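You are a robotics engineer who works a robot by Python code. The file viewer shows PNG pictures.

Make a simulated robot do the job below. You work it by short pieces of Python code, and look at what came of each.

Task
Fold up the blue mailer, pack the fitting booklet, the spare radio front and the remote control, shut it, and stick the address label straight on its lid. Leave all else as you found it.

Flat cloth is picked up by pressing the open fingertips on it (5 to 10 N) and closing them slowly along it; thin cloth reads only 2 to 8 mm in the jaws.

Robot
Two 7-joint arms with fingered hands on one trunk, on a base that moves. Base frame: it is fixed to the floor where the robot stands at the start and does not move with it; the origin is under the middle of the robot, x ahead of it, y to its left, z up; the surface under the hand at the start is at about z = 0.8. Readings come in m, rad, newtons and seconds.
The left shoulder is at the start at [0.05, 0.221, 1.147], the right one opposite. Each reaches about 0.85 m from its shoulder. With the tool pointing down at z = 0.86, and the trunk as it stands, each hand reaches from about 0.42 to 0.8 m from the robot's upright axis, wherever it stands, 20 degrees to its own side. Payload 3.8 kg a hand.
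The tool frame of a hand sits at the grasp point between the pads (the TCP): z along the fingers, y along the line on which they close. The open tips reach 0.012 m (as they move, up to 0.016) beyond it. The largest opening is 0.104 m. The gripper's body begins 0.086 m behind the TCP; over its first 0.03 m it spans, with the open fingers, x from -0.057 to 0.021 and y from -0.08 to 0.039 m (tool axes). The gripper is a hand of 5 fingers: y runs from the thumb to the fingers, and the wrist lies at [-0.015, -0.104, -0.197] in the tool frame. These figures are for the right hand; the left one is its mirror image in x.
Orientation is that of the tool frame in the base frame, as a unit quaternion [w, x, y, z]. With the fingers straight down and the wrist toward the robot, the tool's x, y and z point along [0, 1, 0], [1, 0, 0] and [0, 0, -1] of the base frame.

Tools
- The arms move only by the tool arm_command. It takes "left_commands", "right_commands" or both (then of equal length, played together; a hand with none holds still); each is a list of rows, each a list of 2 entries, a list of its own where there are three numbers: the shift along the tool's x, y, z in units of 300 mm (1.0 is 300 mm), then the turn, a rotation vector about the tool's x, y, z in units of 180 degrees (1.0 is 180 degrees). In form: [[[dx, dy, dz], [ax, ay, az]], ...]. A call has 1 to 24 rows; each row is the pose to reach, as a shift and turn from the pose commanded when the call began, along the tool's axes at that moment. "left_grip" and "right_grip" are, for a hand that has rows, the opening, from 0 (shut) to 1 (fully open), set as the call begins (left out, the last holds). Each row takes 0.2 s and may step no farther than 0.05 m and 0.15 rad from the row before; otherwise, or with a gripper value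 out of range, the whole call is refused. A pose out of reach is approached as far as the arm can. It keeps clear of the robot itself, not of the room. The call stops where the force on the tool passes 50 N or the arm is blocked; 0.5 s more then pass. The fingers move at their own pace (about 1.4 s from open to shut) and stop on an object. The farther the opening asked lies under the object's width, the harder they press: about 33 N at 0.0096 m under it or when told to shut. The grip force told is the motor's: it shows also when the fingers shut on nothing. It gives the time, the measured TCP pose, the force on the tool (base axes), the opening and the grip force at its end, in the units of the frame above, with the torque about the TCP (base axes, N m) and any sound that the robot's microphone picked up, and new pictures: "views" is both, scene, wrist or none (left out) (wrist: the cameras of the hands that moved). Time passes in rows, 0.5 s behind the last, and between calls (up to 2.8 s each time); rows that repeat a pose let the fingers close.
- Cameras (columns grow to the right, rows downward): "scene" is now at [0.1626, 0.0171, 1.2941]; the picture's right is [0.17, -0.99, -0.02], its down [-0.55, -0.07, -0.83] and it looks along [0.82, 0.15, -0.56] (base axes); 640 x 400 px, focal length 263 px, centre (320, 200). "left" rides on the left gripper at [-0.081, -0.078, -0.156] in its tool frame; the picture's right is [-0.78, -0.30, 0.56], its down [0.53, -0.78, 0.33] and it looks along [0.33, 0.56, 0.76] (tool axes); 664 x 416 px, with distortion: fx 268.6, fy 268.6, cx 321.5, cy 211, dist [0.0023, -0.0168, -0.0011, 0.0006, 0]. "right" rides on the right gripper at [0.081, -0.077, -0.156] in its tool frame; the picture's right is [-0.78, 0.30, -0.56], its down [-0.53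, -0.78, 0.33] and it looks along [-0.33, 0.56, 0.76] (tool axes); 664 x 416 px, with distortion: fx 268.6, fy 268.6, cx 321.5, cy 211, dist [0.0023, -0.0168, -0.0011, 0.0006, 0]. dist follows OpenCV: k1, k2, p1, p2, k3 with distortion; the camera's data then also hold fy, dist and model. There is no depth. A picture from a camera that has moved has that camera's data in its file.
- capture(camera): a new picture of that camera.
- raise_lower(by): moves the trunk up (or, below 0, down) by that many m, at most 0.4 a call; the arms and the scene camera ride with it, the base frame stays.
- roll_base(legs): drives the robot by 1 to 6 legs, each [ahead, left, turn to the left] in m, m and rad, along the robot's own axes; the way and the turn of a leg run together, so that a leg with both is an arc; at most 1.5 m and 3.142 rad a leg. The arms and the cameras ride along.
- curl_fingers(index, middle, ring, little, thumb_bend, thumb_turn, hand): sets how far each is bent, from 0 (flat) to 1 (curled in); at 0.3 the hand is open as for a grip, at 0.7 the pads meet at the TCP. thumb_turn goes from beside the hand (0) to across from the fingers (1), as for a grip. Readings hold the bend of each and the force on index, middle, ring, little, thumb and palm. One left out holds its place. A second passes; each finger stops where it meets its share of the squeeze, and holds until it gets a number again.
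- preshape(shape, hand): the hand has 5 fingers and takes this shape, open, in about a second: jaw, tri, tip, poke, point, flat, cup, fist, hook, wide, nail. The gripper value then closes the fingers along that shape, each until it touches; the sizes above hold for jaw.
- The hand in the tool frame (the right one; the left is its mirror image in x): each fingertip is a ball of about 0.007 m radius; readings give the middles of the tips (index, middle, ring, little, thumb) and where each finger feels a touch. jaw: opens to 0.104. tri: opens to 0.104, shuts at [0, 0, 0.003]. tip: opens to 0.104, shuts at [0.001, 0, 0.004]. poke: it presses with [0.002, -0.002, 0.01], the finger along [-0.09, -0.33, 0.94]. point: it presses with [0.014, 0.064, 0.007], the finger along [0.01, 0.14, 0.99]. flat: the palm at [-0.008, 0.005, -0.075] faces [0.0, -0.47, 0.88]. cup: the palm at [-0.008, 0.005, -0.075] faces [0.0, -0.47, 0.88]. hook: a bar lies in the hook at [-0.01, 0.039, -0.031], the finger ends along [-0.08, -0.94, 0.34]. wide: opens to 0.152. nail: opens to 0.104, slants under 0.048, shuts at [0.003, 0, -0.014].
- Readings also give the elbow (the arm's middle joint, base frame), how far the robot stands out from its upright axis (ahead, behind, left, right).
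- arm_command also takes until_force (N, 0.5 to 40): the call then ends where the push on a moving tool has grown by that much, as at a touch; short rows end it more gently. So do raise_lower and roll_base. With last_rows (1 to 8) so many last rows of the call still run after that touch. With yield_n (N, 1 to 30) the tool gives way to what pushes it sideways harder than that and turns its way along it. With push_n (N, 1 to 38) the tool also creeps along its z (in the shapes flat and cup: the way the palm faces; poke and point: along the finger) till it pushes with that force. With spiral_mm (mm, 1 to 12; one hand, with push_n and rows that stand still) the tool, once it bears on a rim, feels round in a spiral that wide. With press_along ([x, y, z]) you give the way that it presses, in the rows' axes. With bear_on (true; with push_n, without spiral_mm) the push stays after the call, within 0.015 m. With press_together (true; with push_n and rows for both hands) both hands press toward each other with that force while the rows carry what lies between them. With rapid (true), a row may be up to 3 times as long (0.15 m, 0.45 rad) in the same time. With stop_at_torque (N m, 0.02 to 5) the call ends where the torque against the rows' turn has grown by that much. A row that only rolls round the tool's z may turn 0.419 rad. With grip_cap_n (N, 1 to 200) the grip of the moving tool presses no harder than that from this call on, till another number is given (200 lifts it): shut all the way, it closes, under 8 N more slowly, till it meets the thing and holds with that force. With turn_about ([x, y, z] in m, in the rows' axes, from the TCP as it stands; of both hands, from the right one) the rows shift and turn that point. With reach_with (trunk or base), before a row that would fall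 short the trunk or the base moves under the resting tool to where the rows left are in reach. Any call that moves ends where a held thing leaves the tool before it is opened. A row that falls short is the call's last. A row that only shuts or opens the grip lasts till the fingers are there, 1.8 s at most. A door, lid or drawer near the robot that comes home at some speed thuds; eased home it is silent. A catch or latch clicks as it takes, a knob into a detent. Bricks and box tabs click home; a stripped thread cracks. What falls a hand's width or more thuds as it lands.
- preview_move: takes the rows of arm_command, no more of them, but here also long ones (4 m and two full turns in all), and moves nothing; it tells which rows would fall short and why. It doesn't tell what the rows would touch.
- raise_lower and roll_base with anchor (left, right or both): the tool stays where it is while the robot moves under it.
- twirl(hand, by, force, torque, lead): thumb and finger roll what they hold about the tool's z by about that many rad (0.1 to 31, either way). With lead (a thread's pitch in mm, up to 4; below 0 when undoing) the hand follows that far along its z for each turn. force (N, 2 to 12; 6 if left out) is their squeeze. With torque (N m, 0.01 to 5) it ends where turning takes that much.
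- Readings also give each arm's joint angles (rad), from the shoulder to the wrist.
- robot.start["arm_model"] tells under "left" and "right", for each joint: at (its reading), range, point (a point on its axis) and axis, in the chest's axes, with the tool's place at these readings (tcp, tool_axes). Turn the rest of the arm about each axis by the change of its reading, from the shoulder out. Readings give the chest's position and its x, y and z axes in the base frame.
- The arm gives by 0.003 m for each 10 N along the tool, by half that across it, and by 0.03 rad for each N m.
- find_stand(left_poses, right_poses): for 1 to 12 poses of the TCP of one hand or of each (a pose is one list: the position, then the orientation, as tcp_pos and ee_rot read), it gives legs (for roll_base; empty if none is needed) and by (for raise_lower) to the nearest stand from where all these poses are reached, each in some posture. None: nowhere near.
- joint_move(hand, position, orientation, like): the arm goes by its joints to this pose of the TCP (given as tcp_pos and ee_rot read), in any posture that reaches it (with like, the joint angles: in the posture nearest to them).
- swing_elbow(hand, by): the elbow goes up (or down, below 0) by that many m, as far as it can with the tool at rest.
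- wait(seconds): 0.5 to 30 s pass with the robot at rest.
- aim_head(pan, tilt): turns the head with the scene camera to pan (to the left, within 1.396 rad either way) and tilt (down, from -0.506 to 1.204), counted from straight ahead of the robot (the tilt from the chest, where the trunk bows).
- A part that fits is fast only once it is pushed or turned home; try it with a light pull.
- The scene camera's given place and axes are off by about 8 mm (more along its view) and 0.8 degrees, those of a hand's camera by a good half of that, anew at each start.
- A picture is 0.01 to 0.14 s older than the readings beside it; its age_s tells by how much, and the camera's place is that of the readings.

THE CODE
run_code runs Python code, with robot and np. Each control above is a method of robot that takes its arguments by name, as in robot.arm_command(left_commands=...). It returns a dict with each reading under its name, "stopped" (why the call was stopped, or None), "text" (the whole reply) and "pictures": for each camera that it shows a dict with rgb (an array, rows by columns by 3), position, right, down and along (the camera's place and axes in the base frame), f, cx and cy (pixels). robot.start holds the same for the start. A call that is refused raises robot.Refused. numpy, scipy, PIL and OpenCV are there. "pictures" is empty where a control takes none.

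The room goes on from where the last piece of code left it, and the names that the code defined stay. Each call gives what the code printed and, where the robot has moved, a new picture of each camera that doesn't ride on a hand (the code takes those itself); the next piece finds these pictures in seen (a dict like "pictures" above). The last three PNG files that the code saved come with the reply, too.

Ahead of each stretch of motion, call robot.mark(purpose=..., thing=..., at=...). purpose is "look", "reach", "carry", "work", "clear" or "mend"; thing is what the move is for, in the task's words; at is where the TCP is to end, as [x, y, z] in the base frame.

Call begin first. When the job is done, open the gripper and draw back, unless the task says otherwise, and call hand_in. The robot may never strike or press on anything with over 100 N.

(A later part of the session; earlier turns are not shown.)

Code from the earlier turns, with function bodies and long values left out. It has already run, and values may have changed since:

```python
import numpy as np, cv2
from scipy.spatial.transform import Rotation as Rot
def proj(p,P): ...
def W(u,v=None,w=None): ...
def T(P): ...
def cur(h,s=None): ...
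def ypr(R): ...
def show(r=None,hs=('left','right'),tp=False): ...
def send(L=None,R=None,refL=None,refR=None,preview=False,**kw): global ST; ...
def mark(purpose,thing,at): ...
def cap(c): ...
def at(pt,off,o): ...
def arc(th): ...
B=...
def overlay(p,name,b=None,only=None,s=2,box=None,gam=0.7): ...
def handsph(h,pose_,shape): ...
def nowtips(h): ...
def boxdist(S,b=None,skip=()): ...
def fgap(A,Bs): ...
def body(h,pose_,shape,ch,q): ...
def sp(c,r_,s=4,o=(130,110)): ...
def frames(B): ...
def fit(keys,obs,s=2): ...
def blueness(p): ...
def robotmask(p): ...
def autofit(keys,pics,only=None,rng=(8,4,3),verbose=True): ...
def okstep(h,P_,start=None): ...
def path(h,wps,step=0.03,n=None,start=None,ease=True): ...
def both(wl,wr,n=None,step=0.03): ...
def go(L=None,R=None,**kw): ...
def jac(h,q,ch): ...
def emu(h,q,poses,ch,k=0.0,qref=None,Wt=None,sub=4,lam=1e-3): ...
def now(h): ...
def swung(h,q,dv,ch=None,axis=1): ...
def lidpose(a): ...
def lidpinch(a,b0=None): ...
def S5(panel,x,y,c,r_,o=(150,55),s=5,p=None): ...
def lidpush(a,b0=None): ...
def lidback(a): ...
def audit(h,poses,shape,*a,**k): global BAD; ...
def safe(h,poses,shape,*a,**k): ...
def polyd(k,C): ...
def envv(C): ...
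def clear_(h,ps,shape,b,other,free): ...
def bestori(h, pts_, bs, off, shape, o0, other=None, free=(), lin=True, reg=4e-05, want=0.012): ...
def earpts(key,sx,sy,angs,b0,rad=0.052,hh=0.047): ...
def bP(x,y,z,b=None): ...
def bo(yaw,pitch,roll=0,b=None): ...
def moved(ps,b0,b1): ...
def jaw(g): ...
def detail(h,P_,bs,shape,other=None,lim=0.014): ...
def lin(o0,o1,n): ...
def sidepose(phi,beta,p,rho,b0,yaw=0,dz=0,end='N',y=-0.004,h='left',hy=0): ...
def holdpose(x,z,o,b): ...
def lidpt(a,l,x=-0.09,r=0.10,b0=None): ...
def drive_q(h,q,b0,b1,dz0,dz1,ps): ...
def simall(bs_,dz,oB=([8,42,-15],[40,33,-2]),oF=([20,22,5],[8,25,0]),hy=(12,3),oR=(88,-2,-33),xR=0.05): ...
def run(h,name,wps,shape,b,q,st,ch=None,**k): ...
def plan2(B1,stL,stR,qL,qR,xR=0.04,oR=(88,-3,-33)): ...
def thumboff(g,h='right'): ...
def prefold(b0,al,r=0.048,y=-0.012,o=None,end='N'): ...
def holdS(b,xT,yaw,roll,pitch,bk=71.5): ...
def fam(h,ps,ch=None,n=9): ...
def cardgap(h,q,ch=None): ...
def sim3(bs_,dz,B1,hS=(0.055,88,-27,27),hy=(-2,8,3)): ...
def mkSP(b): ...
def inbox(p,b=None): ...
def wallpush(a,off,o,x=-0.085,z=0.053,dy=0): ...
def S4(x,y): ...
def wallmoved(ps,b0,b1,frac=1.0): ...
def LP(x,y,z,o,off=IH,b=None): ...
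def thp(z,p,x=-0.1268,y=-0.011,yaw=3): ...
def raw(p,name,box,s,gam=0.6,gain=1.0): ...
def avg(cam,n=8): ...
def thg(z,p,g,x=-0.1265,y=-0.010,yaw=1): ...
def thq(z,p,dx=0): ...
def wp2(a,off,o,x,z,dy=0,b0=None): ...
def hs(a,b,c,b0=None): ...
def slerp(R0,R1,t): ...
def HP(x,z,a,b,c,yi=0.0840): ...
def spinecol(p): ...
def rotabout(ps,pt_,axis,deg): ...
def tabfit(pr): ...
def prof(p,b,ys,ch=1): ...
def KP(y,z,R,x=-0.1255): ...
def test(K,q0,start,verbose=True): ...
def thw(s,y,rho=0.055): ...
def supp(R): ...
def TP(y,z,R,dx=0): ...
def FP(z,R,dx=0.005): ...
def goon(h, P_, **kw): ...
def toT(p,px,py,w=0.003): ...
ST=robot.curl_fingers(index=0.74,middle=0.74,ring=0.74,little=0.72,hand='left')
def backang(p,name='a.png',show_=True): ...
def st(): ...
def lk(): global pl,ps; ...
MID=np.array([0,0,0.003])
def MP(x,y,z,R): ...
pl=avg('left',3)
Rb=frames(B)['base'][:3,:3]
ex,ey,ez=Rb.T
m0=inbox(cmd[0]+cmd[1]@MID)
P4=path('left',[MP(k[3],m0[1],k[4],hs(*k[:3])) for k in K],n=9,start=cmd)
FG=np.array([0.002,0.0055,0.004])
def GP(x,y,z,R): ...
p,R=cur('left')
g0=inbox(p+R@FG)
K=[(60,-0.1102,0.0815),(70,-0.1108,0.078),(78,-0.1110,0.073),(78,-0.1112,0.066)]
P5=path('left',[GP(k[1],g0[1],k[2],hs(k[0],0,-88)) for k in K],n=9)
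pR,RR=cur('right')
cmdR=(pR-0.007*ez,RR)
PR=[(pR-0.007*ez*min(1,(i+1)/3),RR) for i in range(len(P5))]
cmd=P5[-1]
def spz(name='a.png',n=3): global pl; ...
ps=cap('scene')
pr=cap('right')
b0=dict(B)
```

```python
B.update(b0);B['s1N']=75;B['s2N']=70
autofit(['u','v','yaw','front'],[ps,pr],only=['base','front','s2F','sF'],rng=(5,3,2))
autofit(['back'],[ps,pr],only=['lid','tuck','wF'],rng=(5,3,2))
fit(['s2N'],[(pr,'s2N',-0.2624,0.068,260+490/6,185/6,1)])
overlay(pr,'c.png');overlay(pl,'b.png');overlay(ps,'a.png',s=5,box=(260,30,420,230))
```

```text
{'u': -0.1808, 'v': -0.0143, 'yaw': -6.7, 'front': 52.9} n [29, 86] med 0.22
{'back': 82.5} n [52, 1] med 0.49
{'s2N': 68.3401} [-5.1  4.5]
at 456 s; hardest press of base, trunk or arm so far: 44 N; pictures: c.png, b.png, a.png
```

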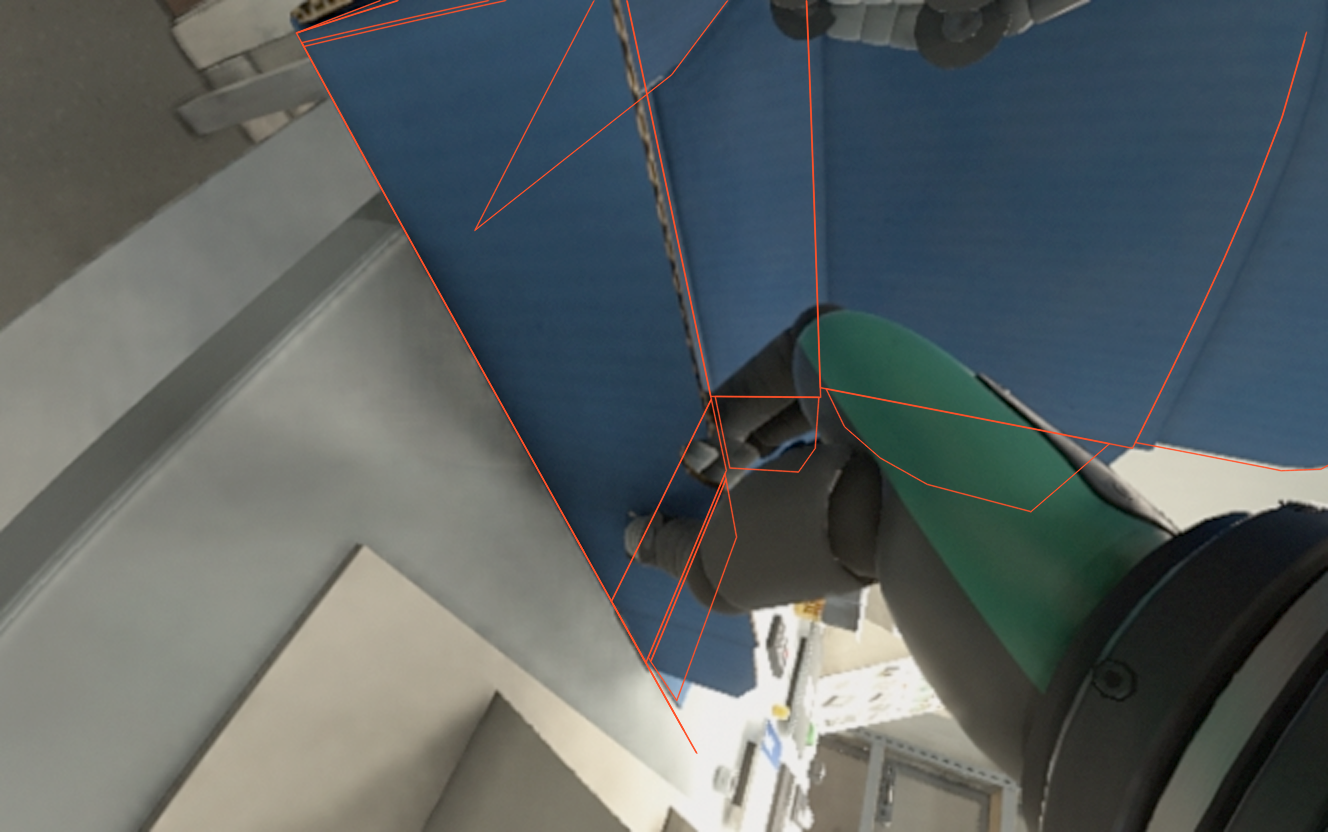

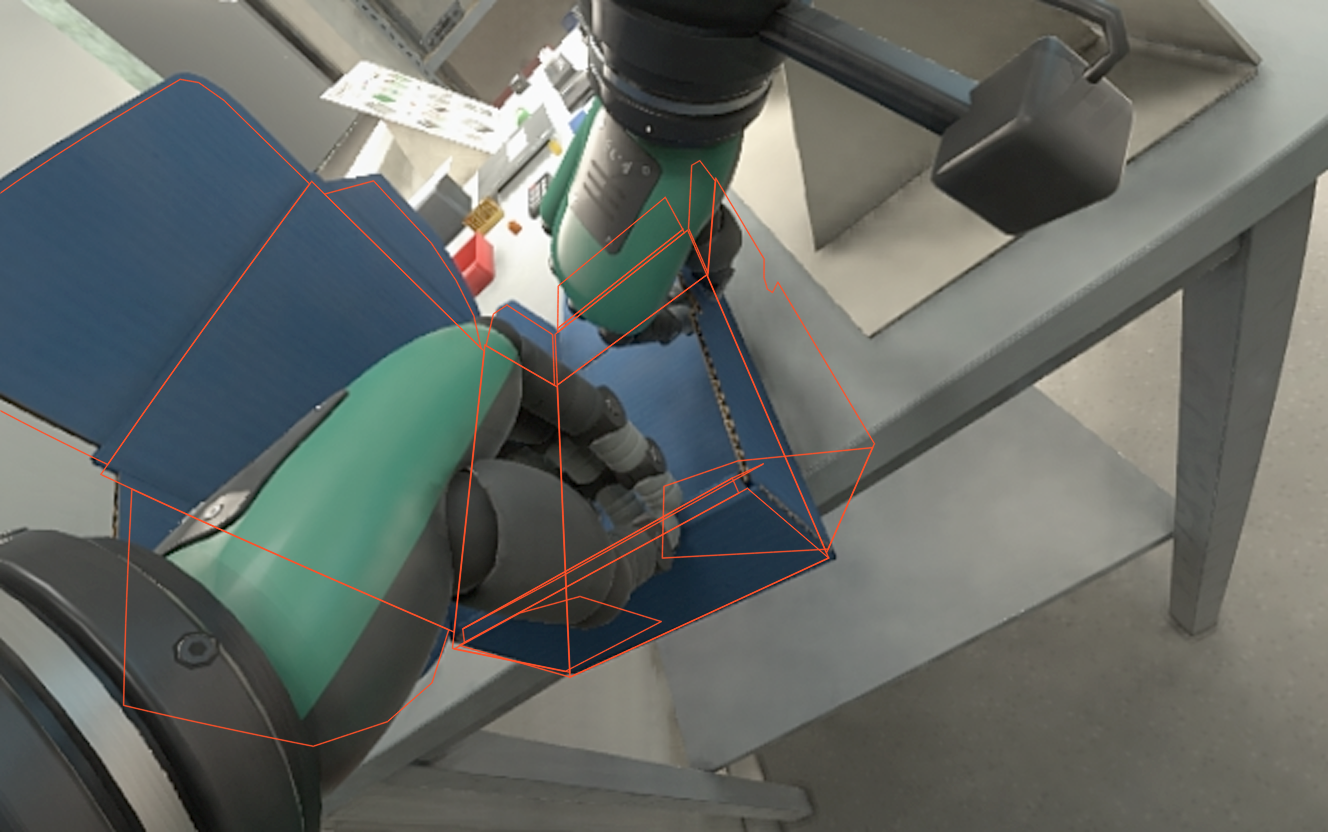

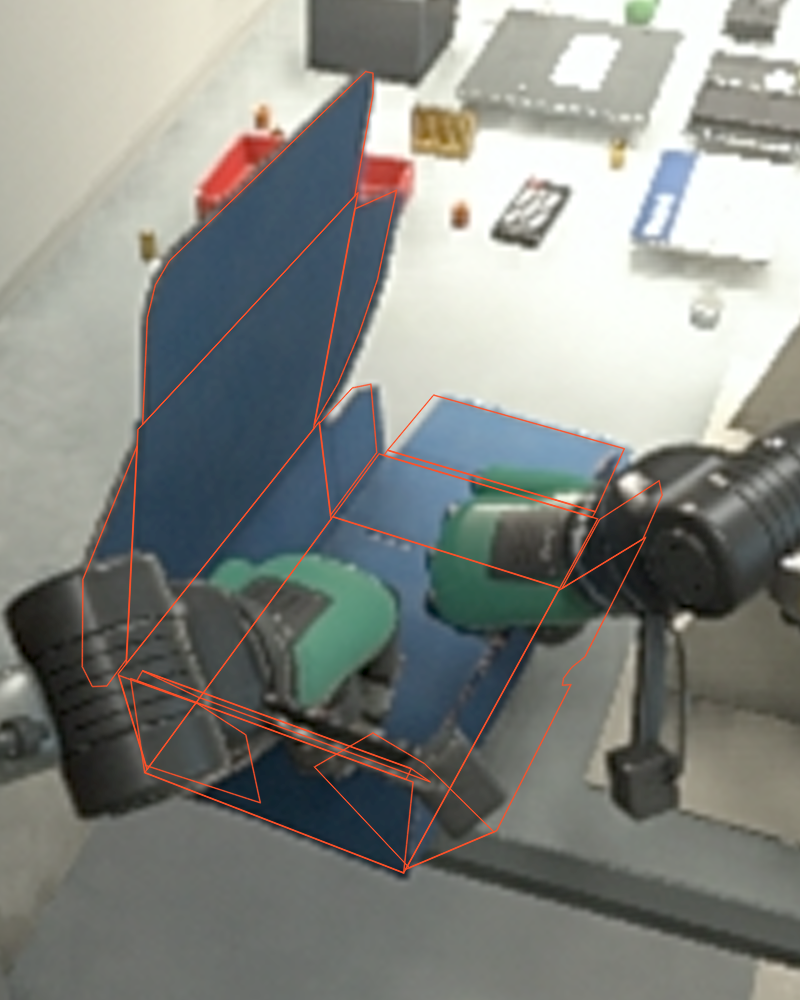

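```python
B.update(b0);B.update(s1N=75,s2N=68,front=92,back=82.5,yaw=-6.4)
tg=(cmd[0]-0.0065*ez-0.0005*ex,cmd[1])
send(L=path('left',[tg],n=3,start=cmd),refL=cmd);cmd=tg;show(tp=True);st()
if not ST['stopped']: ST=robot.wait(seconds=12);show(tp=True);st()
J=spz();ps=cap('scene');pr=cap('right')
autofit(['back'],[ps],only=['lid','tuck','wF'],rng=(5,3,2))
raw(pr,'c.png',(260,0,440,140),6,0.6)
```

```text
t 456.3 stopped: None []
  left [-0.3049 -0.0393  0.0819] [-4.6 13.  -0.4] F [ 1.7  1.2 27.1] gap 0.0053 ff [10.4, 7.9, 0.0, 0.0, 13.0, 0.0] elb [-0.69  0.21  0.25] [('left_touch', [[-0.0066, 0.0041, 0.0058], [0.0126, 0.0061, 0.0086], None, None, [0.0021, -0.0042, 0.0084]])]
   tips [[-0.2971, -0.0462, 0.0804], [-0.2941, -0.0287, 0.0804], [-0.2874, -0.0139, 0.086], [-0.3007, 0.0035, 0.0948], [-0.3086, -0.0392, 0.0802]] bend [0.7, 0.68, 0.64, 0.71, 0.73, 1.0]
  right [-0.1565 -0.0906  0.0422] [ 94.4  -6.  -36.8] F [ 2.6 -0.8 11.3] gap 0.0 ff [22.2, 8.0, 1.4, 0.0, 31.7, 0.1] elb [-0.46 -0.44  0.24] [('right_touch', [[0.0064, -0.001, 0.0038], [-0.0105, -0.0028, 0.0023], [-0.0264, -0.0048, 0.0001], None, [-0.003, -0.0039, 0.0032]])]
   tips [[-0.1587, -0.0887, 0.0357], [-0.1461, -0.0882, 0.0464], [-0.1338, -0.0888, 0.0586], [-0.1299, -0.0856, 0.0776], [-0.1525, -0.0998, 0.0414]] bend [0.71, 0.72, 0.72, 0.72, 0.7, 1.0]
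tips [[-108.5, -41.0, 78.9], [-107.5, -23.3, 78.9], [-102.5, -7.9, 84.5], [-117.7, 7.9, 93.3], [-120.8, -35.4, 78.7]]
touch [[-111.6, -41.6, 75.7], [-109.6, -22.3, 73.3], None, None, [-119.3, -33.1, 71.3]]
t 468.3 stopped: None []
  left [-0.3052 -0.0409  0.0806] [-4.6 13.  -0.4] F [-0.2  1.5 28.2] gap 0.0054 ff [9.7, 6.3, 0.0, 0.0, 15.0, 0.0] elb [-0.69  0.21  0.25] [('left_mean force', [1.25, 0.69, 27.75]), ('left_touch', [[-0.0066, 0.0039, 0.0059], [0.0118, 0.0049, 0.0074], None, None, [0.002, -0.0045, 0.0082]])]
   tips [[-0.2974, -0.0478, 0.0791], [-0.2944, -0.0303, 0.0791], [-0.2877, -0.0155, 0.0847], [-0.3011, 0.0019, 0.0935], [-0.309, -0.0408, 0.0789]] bend [0.7, 0.68, 0.64, 0.71, 0.73, 1.0]
  right [-0.1578 -0.0908  0.0421] [ 94.4  -6.  -36.8] F [ 1.3 -0.5 11.5] gap 0.0 ff [21.8, 7.9, 1.3, 0.1, 32.0, 0.0] elb [-0.46 -0.45  0.24] [('right_mean force', [1.43, -1.81, 11.72]), ('right_touch', [[0.0064, -0.0015, 0.0038], [-0.0097, -0.0034, 0.0025], [-0.0261, -0.0047, -0.0003], None, [-0.0029, -0.0048, 0.0035]])]
   tips [[-0.16, -0.0889, 0.0356], [-0.1473, -0.0884, 0.0463], [-0.1351, -0.089, 0.0585], [-0.1312, -0.0858, 0.0775], [-0.1538, -0.0999, 0.0413]] bend [0.71, 0.72, 0.72, 0.72, 0.7, 1.0]
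tips [[-108.7, -42.7, 77.6], [-107.6, -24.9, 77.6], [-102.7, -9.5, 83.2], [-117.8, 6.3, 92.0], [-120.9, -37.1, 77.4]]
touch [[-111.9, -43.2, 74.3], [-111.2, -24.8, 72.9], None, None, [-119.8, -34.9, 70.1]]
J [[-0.39, -1.13], [-1.24, 0.69], [-0.72, -0.63]] cam [-0.223 -0.121  0.217]
{'back': 82.1} n [51] med 0.54
at 468 s; hardest press of base, trunk or arm so far: 44 N; pictures: scene, a.png, c.png
```

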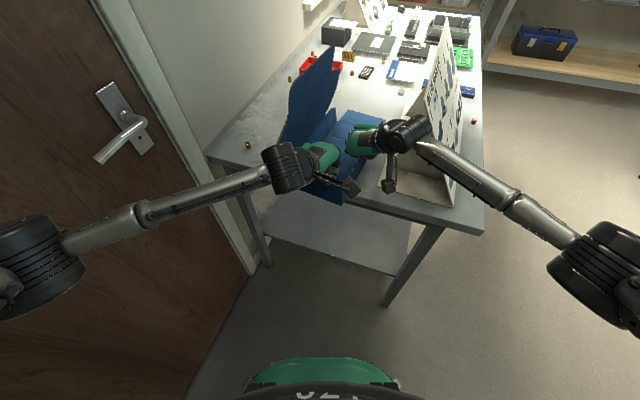

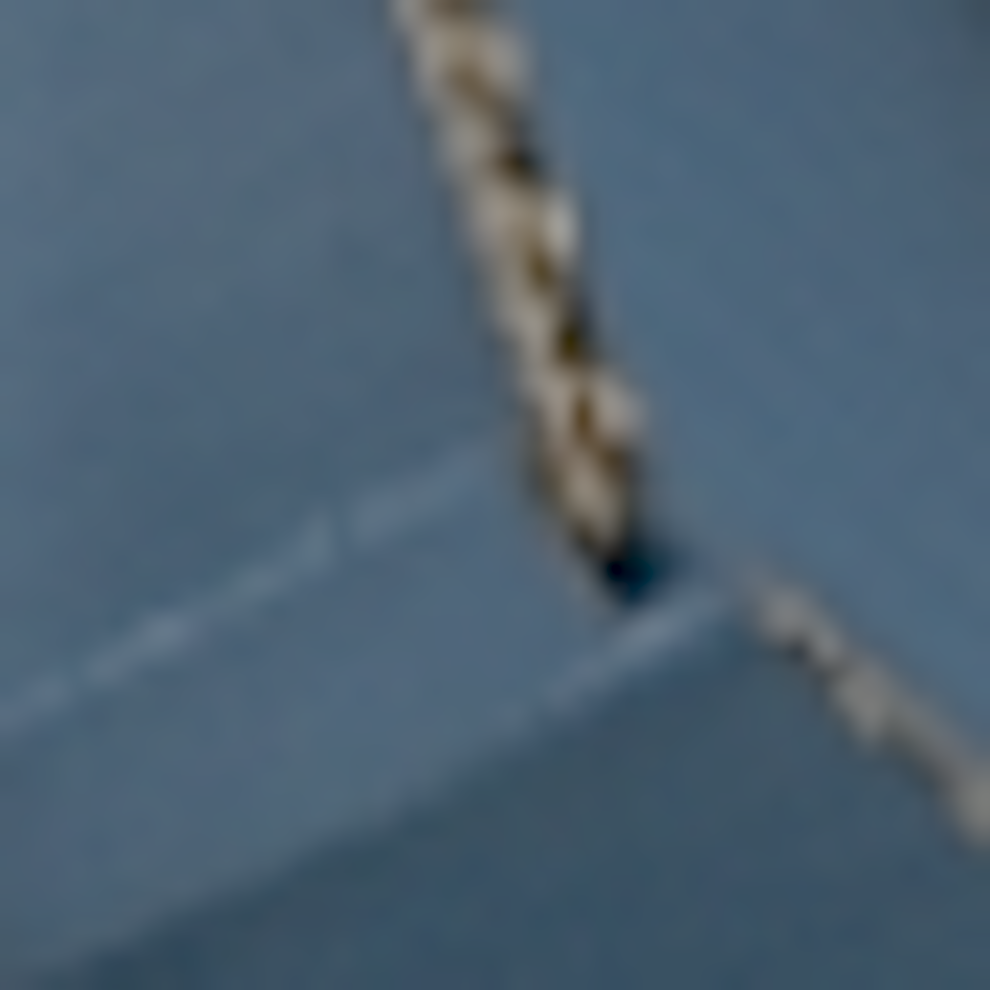

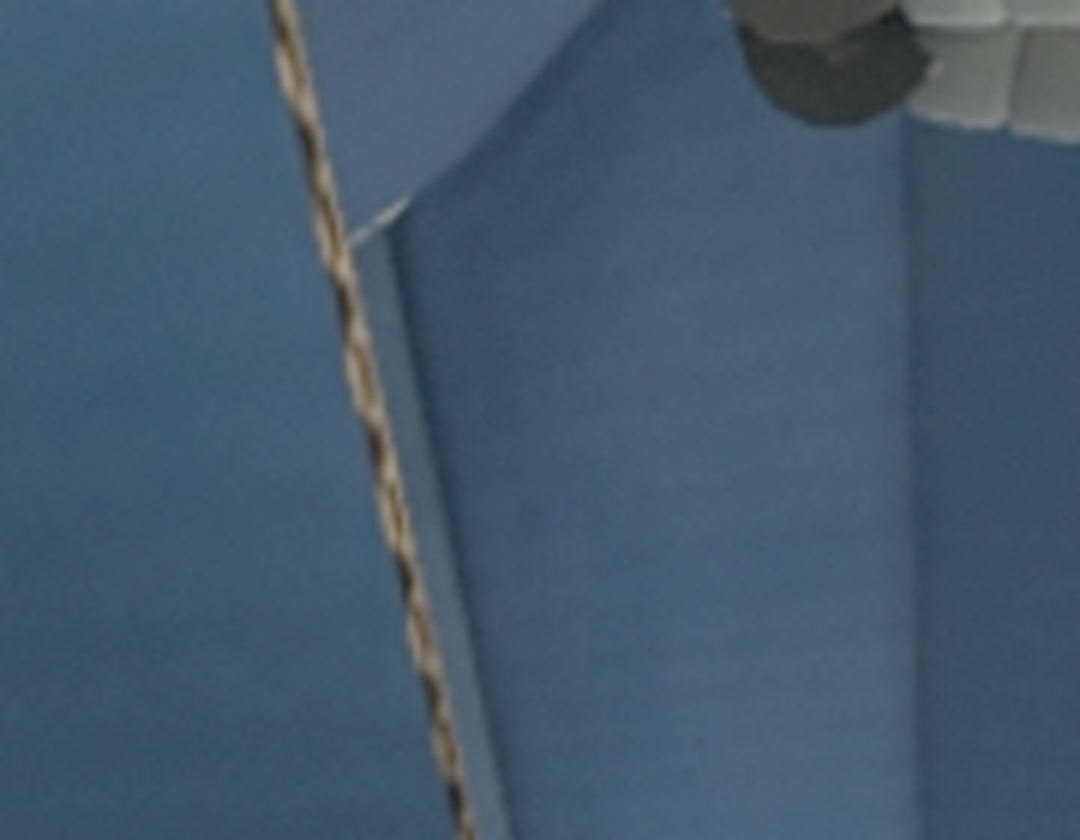

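```python
Rr=Rot.from_rotvec(ex*np.radians(4.5)).as_matrix();c0=bP(0,-0.075,0)
pm,Rm=cur('right');d=(c0+Rr@(pm-c0))-pm;print(inbox(pm),d@Rb)
tg=(cmdR[0]+d,Rr@cmdR[1])
mark('work','mailer front wall',tg[0])
send(R=path('right',[tg],n=4,start=cmdR),refR=cmdR);cmdR=tg;show(tp=True);st()
J=spz();ps=cap('scene');pr=cap('right')
autofit(['back'],[ps],only=['lid','tuck','wF'],rng=(5,3,2))
raw(pr,'c.png',(260,0,440,140),6,0.6)
```

```text
[ 0.03485837 -0.06985439  0.0406    ] [ 7.48682391e-18 -3.20098767e-03  2.70576416e-04]
t 469.4 stopped: None []
  left [-0.3053 -0.041   0.0805] [-4.6 12.9 -0.5] F [-0.6  0.6 27.2] gap 0.0055 ff [9.5, 6.4, 0.0, 0.0, 16.5, 0.0] elb [-0.69  0.21  0.25] [('left_touch', [[-0.0058, 0.0034, 0.0054], [0.0123, 0.0053, 0.0072], None, None, [0.0018, -0.0049, 0.0081]])]
   tips [[-0.2975, -0.0478, 0.079], [-0.2945, -0.0303, 0.079], [-0.2878, -0.0156, 0.0846], [-0.3011, 0.0018, 0.0934], [-0.309, -0.0409, 0.0788]] bend [0.7, 0.68, 0.64, 0.71, 0.68, 1.0]
  right [-0.1565 -0.0925  0.0417] [ 91.   -0.5 -37.4] F [ 1.6  0.1 10.2] gap 0.0 ff [22.1, 8.5, 1.7, 0.0, 31.4, 0.0] elb [-0.47 -0.46  0.23] [('right_touch', [[0.006, -0.001, 0.0038], [-0.0103, -0.0025, 0.0028], [-0.027, -0.0051, -0.0002], None, [-0.0031, -0.005, 0.0029]])]
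   tips [[-0.1587, -0.0901, 0.0354], [-0.1461, -0.0904, 0.0461], [-0.1344, -0.0903, 0.0574], [-0.1302, -0.0902, 0.0776], [-0.1526, -0.1016, 0.0402]] bend [0.71, 0.72, 0.71, 0.72, 0.7, 1.0]
tips [[-108.7, -42.7, 77.5], [-107.7, -25.0, 77.5], [-102.7, -9.6, 83.1], [-117.9, 6.2, 91.9], [-121.0, -37.1, 77.3]]
touch [[-112.6, -42.5, 74.5], [-110.9, -24.3, 73.1], None, None, [-120.3, -35.2, 70.0]]
J [[-0.39, -1.13], [-1.24, 0.69], [-0.72, -0.63]] cam [-0.223 -0.121  0.217]
{'back': 82.2} n [49] med 0.5
at 469 s; hardest press of base, trunk or arm so far: 44 N; pictures: scene, a.png, c.png
```

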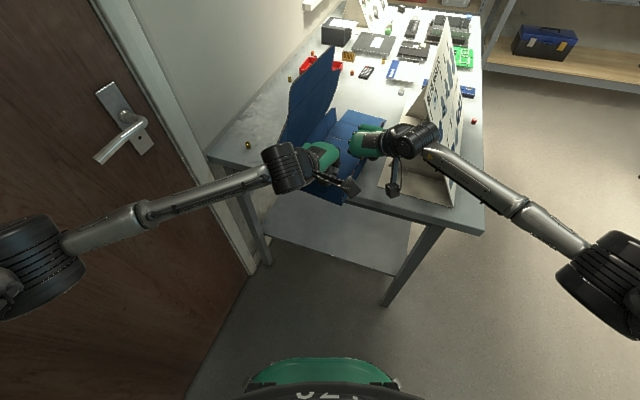

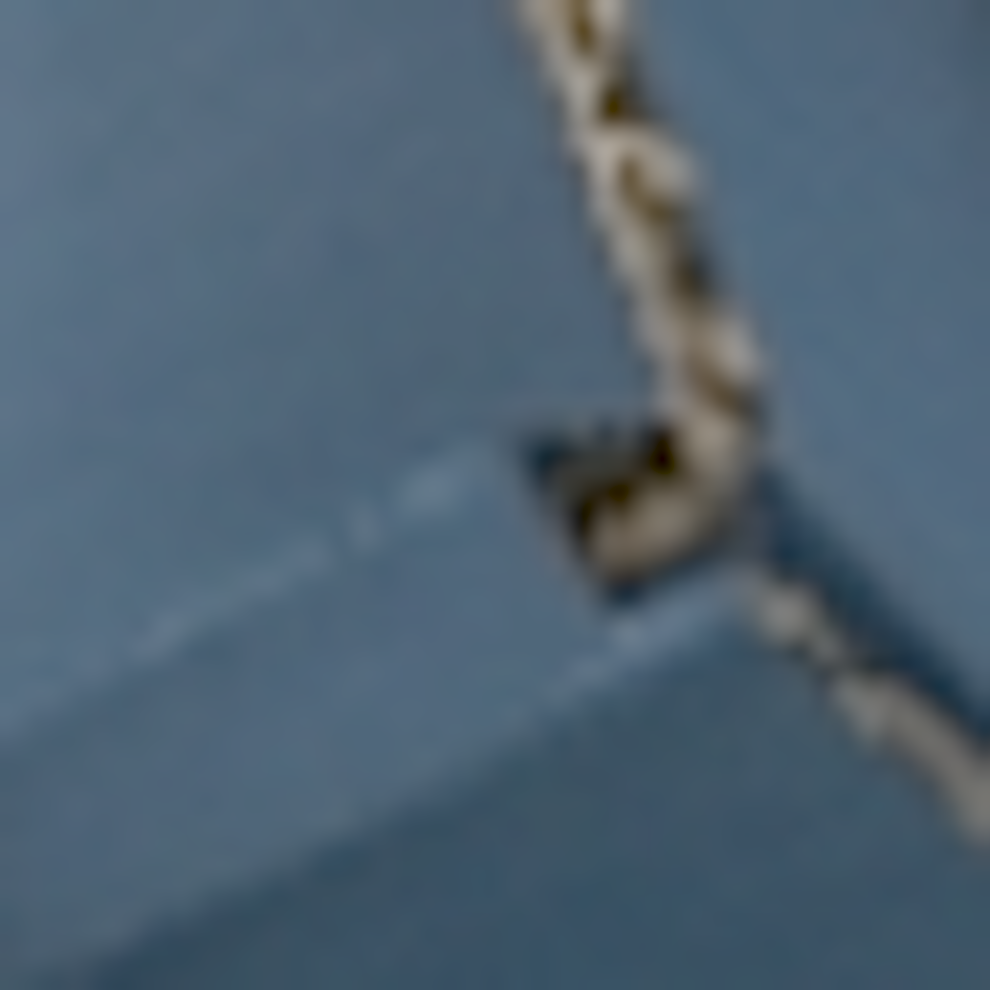

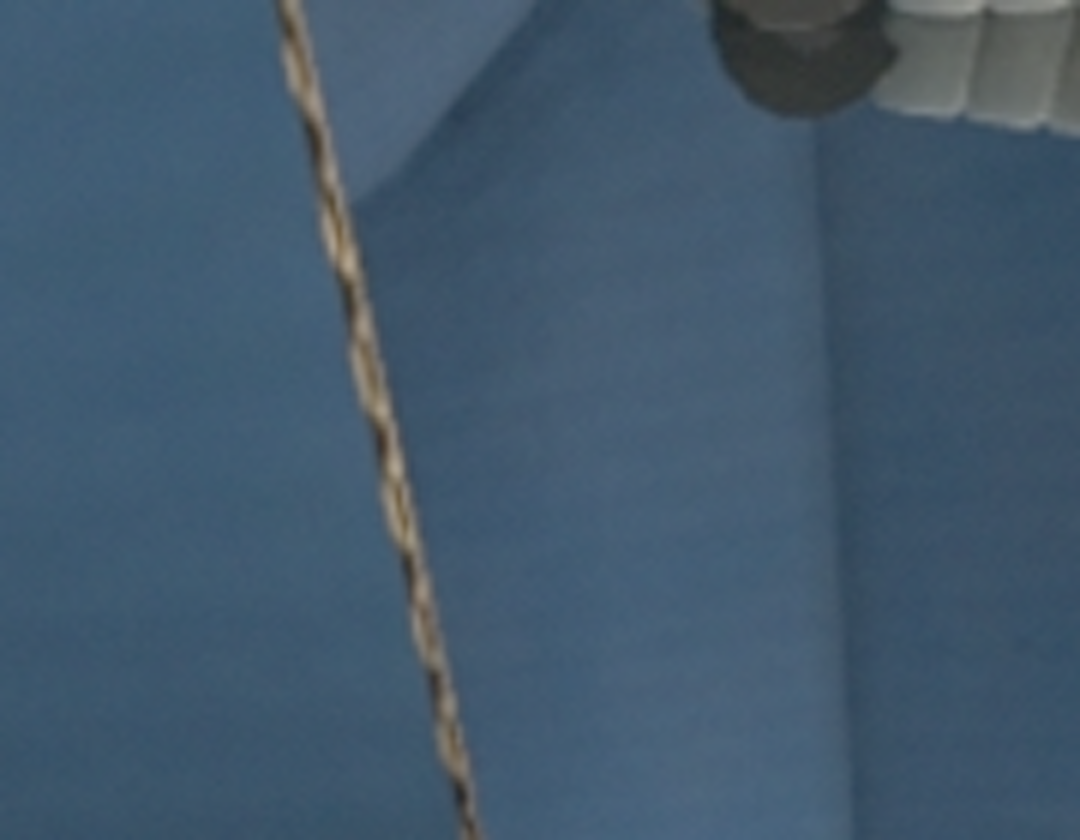

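```python
pm,Rm=cur('left');piv=pm+Rm@FG
P6=[]
for i in range(1,6):
    q=rotabout(cmd,piv,ey,13*i/5);P6.append((q[0]+0.0015*ex*i/5,q[1]))
print(ypr(P6[-1][1]),ypr(hs(91,0,-88)))
_=audit('left',[(p+0.02*ez,R) for p,R in P6],jaw(0.05),other=now('right'),skip=('sN','s1N','s2N','eFN','eBN'));assert not BAD
mark('work','mailer inner wall',P6[-1][0])
send(L=P6,refL=cmd);cmd=P6[-1];show(tp=True);st()
J=spz();ps=cap('scene');pr=cap('right')
autofit(['back'],[ps],only=['lid','tuck','wF'],rng=(5,3,2))
raw(pr,'c.png',(260,0,440,140),6,0.6)
```

```text
[-4.2 -1.   0. ] [-4.4 -1.   0. ]
left err 0.000 {'other': (0.039, 'f0', 'palm', 4)} min|j6| 1.05 limit j4 0.72 q [ 1.08  0.46 -1.26  1.68  0.65 -1.18  0.77]
t 470.8 stopped: None []
  left [-0.3027 -0.0429  0.0793] [-4.8  0.2  0.2] F [ 8.6 -0.7 23.8] gap 0.0058 ff [8.2, 9.8, 0.0, 0.0, 7.7, 0.0] elb [-0.66  0.2   0.27] [('left_touch', [[-0.0064, 0.0029, 0.005], [0.0151, 0.0074, 0.0115], None, None, [-0.0002, -0.0033, 0.0059]])]
   tips [[-0.2958, -0.05, 0.076], [-0.2923, -0.0322, 0.0758], [-0.2845, -0.0176, 0.0801], [-0.2954, -0.0005, 0.0921], [-0.3077, -0.0426, 0.0783]] bend [0.7, 0.67, 0.64, 0.71, 0.68, 1.0]
  right [-0.1566 -0.092   0.0416] [ 91.1  -0.3 -37.3] F [-1.4  0.1 11.6] gap 0.0 ff [22.0, 8.7, 2.0, 0.0, 31.9, 0.0] elb [-0.47 -0.46  0.23] [('right_touch', [[0.0056, -0.0013, 0.0041], [-0.0103, -0.0029, 0.0018], [-0.0266, -0.005, -0.0002], None, [-0.0021, -0.0051, 0.0031]])]
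   tips [[-0.1587, -0.0896, 0.0353], [-0.1462, -0.09, 0.046], [-0.1352, -0.09, 0.0575], [-0.1301, -0.0898, 0.0775], [-0.1526, -0.1011, 0.04]] bend [0.71, 0.72, 0.71, 0.72, 0.7, 1.0]
tips [[-106.9, -44.7, 74.5], [-105.4, -26.6, 74.3], [-99.2, -11.2, 78.6], [-112.0, 4.6, 90.6], [-119.4, -38.6, 76.8]]
touch [[-111.4, -44.7, 72.8], [-107.4, -23.1, 66.4], None, None, [-117.7, -38.7, 71.9]]
J [[-0.55, -1.26], [-1.25, 0.7], [-0.63, -0.35]] cam [-0.187 -0.122  0.235]
{'back': 82.3} n [45] med 0.52
at 471 s; hardest press of base, trunk or arm so far: 44 N; pictures: scene, a.png, c.png
```

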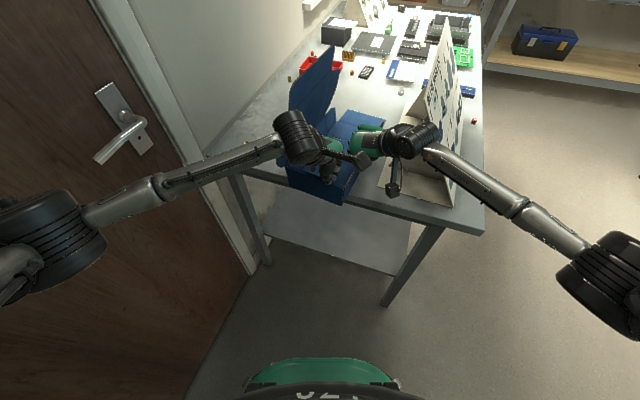

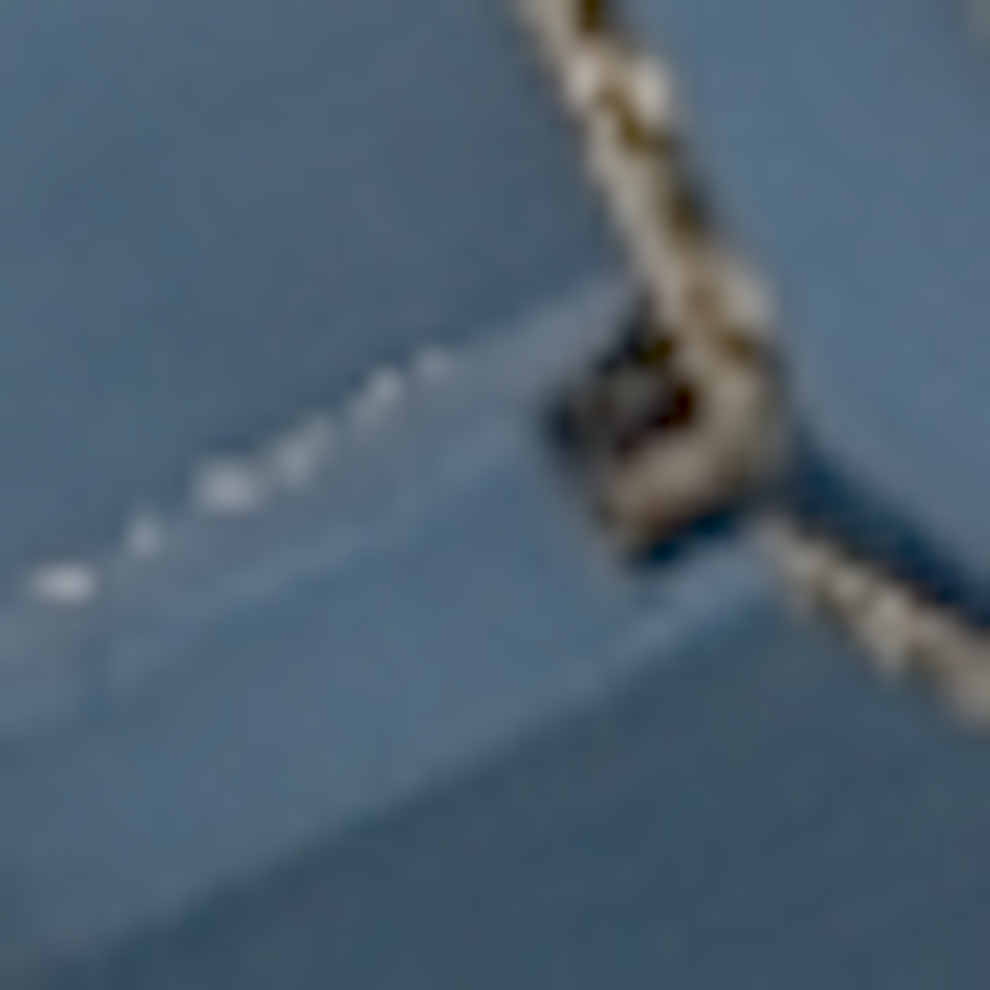

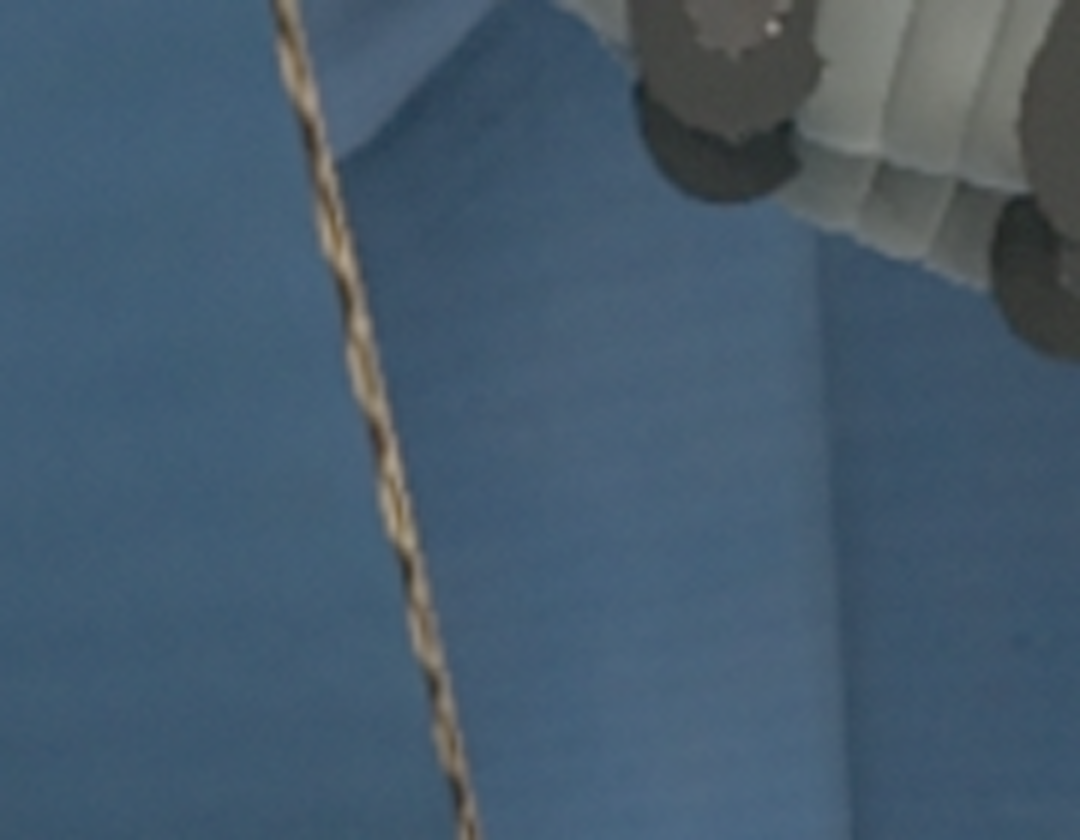

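```python
pm,Rm=cur('left');piv=pm+Rm@FG
P6=[]
for i in range(1,6):
    q=rotabout(cmd,piv,ey,-9*i/5);P6.append((q[0]+(0.005*ex-0.004*ez)*i/5,q[1]))
send(L=P6,refL=cmd);cmd=P6[-1];show(tp=True);st()
J=spz();ps=cap('scene');pr=cap('right')
autofit(['back'],[ps],only=['lid','tuck','wF'],rng=(5,3,2))
raw(pr,'c.png',(260,0,440,140),6,0.6)
```

```text
t 472.3 stopped: None []
  left [-0.3034 -0.0419  0.0799] [-4.3  8.6 -0.4] F [-7.   0.7 34.1] gap 0.0043 ff [8.1, 4.8, 0.1, 0.0, 39.8, 0.1] elb [-0.67  0.21  0.26] [('left_touch', [[-0.0044, 0.0025, 0.0049], [0.0114, 0.0046, 0.0077], None, None, [0.0027, -0.0053, 0.0083]])]
   tips [[-0.2954, -0.0472, 0.0788], [-0.2929, -0.031, 0.0766], [-0.2857, -0.0164, 0.0828], [-0.2985, -0.0004, 0.092], [-0.3077, -0.0405, 0.078]] bend [0.7, 0.68, 0.64, 0.71, 0.68, 1.0]
  right [-0.157  -0.0925  0.0417] [ 91.1  -0.5 -37.5] F [2.3 1.8 9. ] gap 0.0 ff [22.5, 8.4, 1.7, 0.0, 30.9, 0.1] elb [-0.47 -0.46  0.23] [('right_touch', [[0.0062, 0.0002, 0.004], [-0.0093, -0.0027, 0.0034], [-0.0273, -0.0042, 0.0], None, [-0.0031, -0.0055, 0.0031]])]
   tips [[-0.1591, -0.0901, 0.0354], [-0.1466, -0.0904, 0.0462], [-0.1357, -0.0905, 0.0577], [-0.1307, -0.0902, 0.0777], [-0.153, -0.1016, 0.0402]] bend [0.71, 0.72, 0.71, 0.72, 0.7, 1.0]
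tips [[-106.7, -41.9, 77.3], [-106.1, -25.5, 75.1], [-100.6, -10.2, 81.3], [-115.0, 4.3, 90.5], [-119.8, -36.6, 76.5]]
touch [[-111.9, -41.8, 74.0], [-110.0, -25.9, 71.4], None, None, [-119.4, -35.0, 69.4]]
J [[-0.44, -1.2], [-1.26, 0.69], [-0.7, -0.54]] cam [-0.21  -0.121  0.223]
{'back': 82.3} n [48] med 0.5
at 472 s; hardest press of base, trunk or arm so far: 44 N; pictures: scene, a.png, c.png
```

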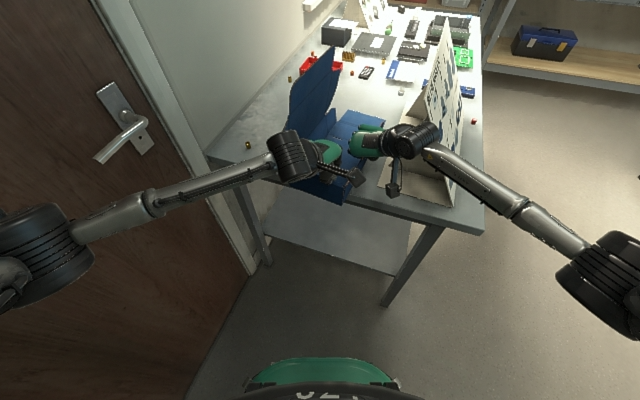

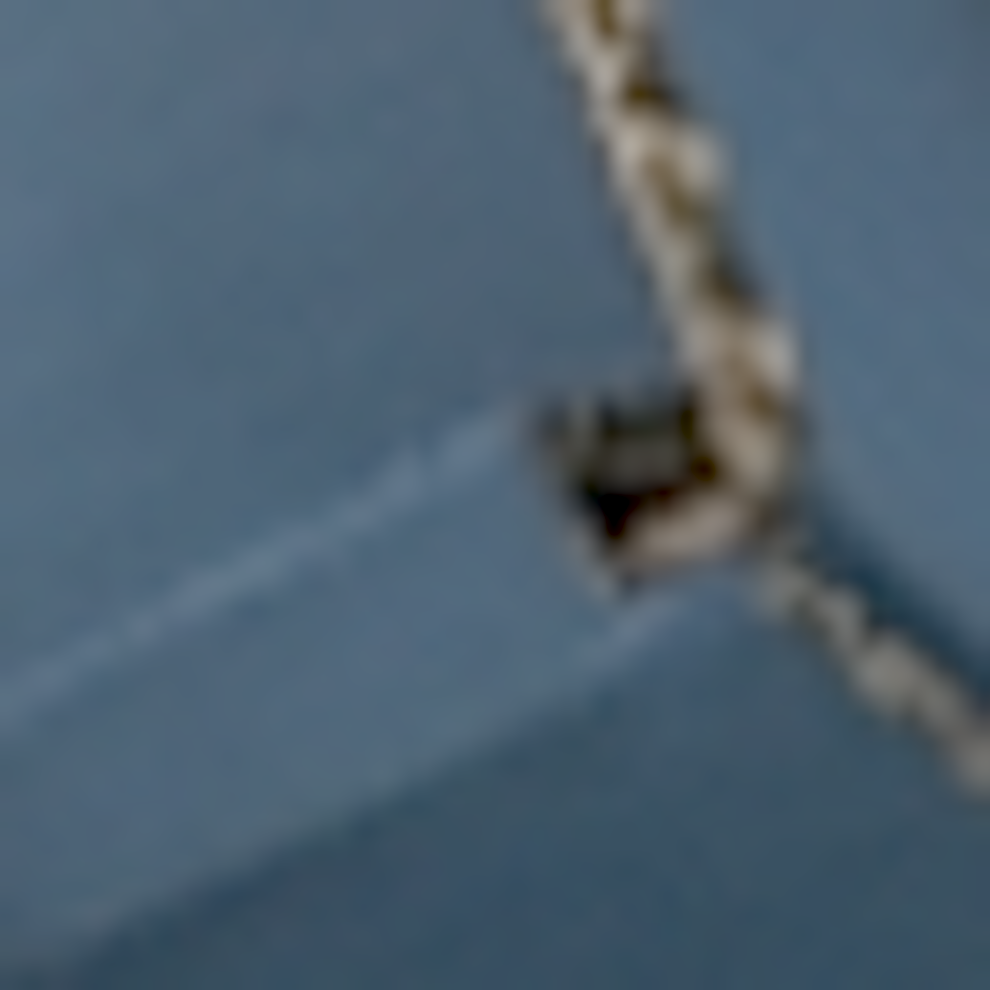

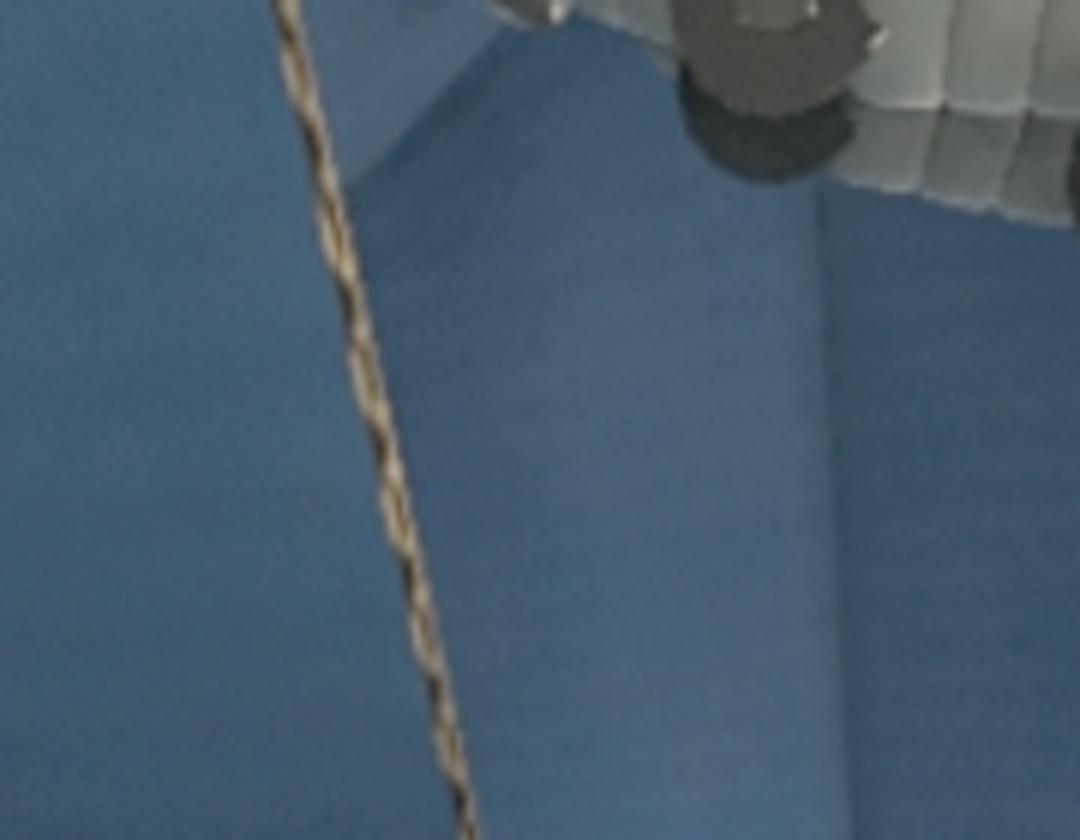

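```python
pm,Rm=cur('left');tg=(pm+0.0015*ez,Rm)
send(L=path('left',[tg],n=3,start=cmd),refL=cmd);cmd=tg;show(tp=True);st()
B['u']-=0.0012;B['front']=88.7
Rb=frames(B)['base'][:3,:3];ex,ey,ez=Rb.T
m0=inbox(cur('left')[0]+cur('left')[1]@MID);print(m0)
TH=jaw(0.22)[4]*[-1,1,1];print(jaw(0.22))
yy=-0.028
K=[(80,-0.1290,0.074,-0.035),(76,-0.1275,0.060,-0.031),(72,-0.1250,0.044,yy)]
P7=path('left',[at(bP(k[1],k[3],k[2]),TH,hs(k[0],0,-88)) for k in K],n=7)
for i,(p,R) in enumerate(P7): print(i,[ (inbox(p+R@(t*[-1,1,1]))*1000).round().astype(int).tolist() for t in jaw(0.22)])
_=audit('left',P7,jaw(0.22),other=now('right'),skip=('sN','s1N','s2N','eFN','eBN'))
P8=path('left',[MP(-0.114,yy,0.04,hs(80,0,-88)),MP(-0.114,yy,0.025,hs(100,0,-88))],n=6,start=P7[-1])
_=audit('left',P8,jaw(0.1),other=now('right'),skip=('sN','s1N','s2N','eFN','eBN'),q0=_[1])
```

```text
t 473.7 stopped: None []
  left [-0.3038 -0.0409  0.0819] [-4.2  8.5 -0.3] F [2.1 0.2 1.8] gap 0.0024 ff [10.2, 5.3, 0.0, 0.0, 12.4, 0.0] elb [-0.68  0.21  0.26] [('left_touch', [[-0.0051, 0.0021, 0.0051], [0.0134, 0.005, 0.0086], None, None, [0.006, -0.0056, 0.0088]])]
   tips [[-0.2978, -0.0477, 0.0803], [-0.2928, -0.0302, 0.0799], [-0.2909, -0.0146, 0.0845], [-0.299, 0.0006, 0.0941], [-0.3075, -0.0403, 0.0802]] bend [0.71, 0.69, 0.68, 0.71, 0.7, 1.0]
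  right [-0.1567 -0.0925  0.0427] [ 91.4  -0.5 -37.4] F [-2.2 -0.2 11.7] gap 0.0 ff [21.3, 8.7, 2.1, 0.0, 32.3, 0.1] elb [-0.46 -0.46  0.23] [('right_touch', [[0.0066, -0.0015, 0.0029], [-0.0104, -0.0033, 0.0031], [-0.0271, -0.004, 0.0006], None, [-0.003, -0.0055, 0.0029]])]
   tips [[-0.1588, -0.09, 0.0364], [-0.1463, -0.0903, 0.0471], [-0.1341, -0.0909, 0.0586], [-0.1303, -0.09, 0.0786], [-0.1527, -0.1015, 0.0412]] bend [0.71, 0.72, 0.71, 0.72, 0.7, 1.0]
tips [[-109.1, -42.6, 78.8], [-106.1, -24.7, 78.4], [-105.9, -8.9, 83.0], [-115.6, 5.2, 92.6], [-119.5, -36.4, 78.7]]
touch [[-112.8, -41.6, 75.7], [-110.1, -23.0, 72.6], None, None, [-120.3, -30.8, 70.8]]
[-0.11420902 -0.03641998  0.0774331 ]
[[ 0.006    0.01883  0.00378]
 [-0.011    0.01883  0.004  ]
 [-0.02722  0.01905  0.     ]
 [-0.04222  0.02034 -0.01354]
 [ 0.      -0.01983  0.00278]]
0 [[-92, -40, 80], [-92, -23, 79], [-93, -7, 83], [-95, 8, 97], [-130, -36, 74]]
1 [[-90, -39, 79], [-91, -22, 78], [-92, -5, 82], [-94, 10, 96], [-128, -34, 72]]
2 [[-90, -37, 74], [-90, -20, 74], [-92, -4, 77], [-94, 11, 91], [-128, -32, 66]]
3 [[-90, -36, 68], [-90, -19, 68], [-91, -2, 72], [-94, 13, 85], [-127, -31, 60]]
4 [[-89, -34, 63], [-89, -17, 63], [-91, -1, 67], [-94, 14, 80], [-127, -30, 54]]
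5 [[-88, -33, 58], [-89, -16, 58], [-90, 0, 62], [-93, 15, 75], [-126, -29, 48]]
6 [[-88, -33, 55], [-88, -16, 55], [-90, 1, 58], [-93, 16, 71], [-125, -28, 44]]
left err 0.000 {'other': (0.033, 'f0', 'palm', 0)} min|j6| 0.87 limit j4 0.72 q [ 0.88  0.57 -1.28  1.78  0.17 -0.87  1.  ]
left err 0.000 {'base': (0.013, 'f0tip', 5), 'other': (0.02, 'mcp', 'mcp', 5)} min|j6| 0.90 limit j4 0.75 q [ 1.08  0.36 -1.32  1.45  0.76 -1.16  0.67]
at 474 s; hardest press of base, trunk or arm so far: 44 N; pictures: scene
```

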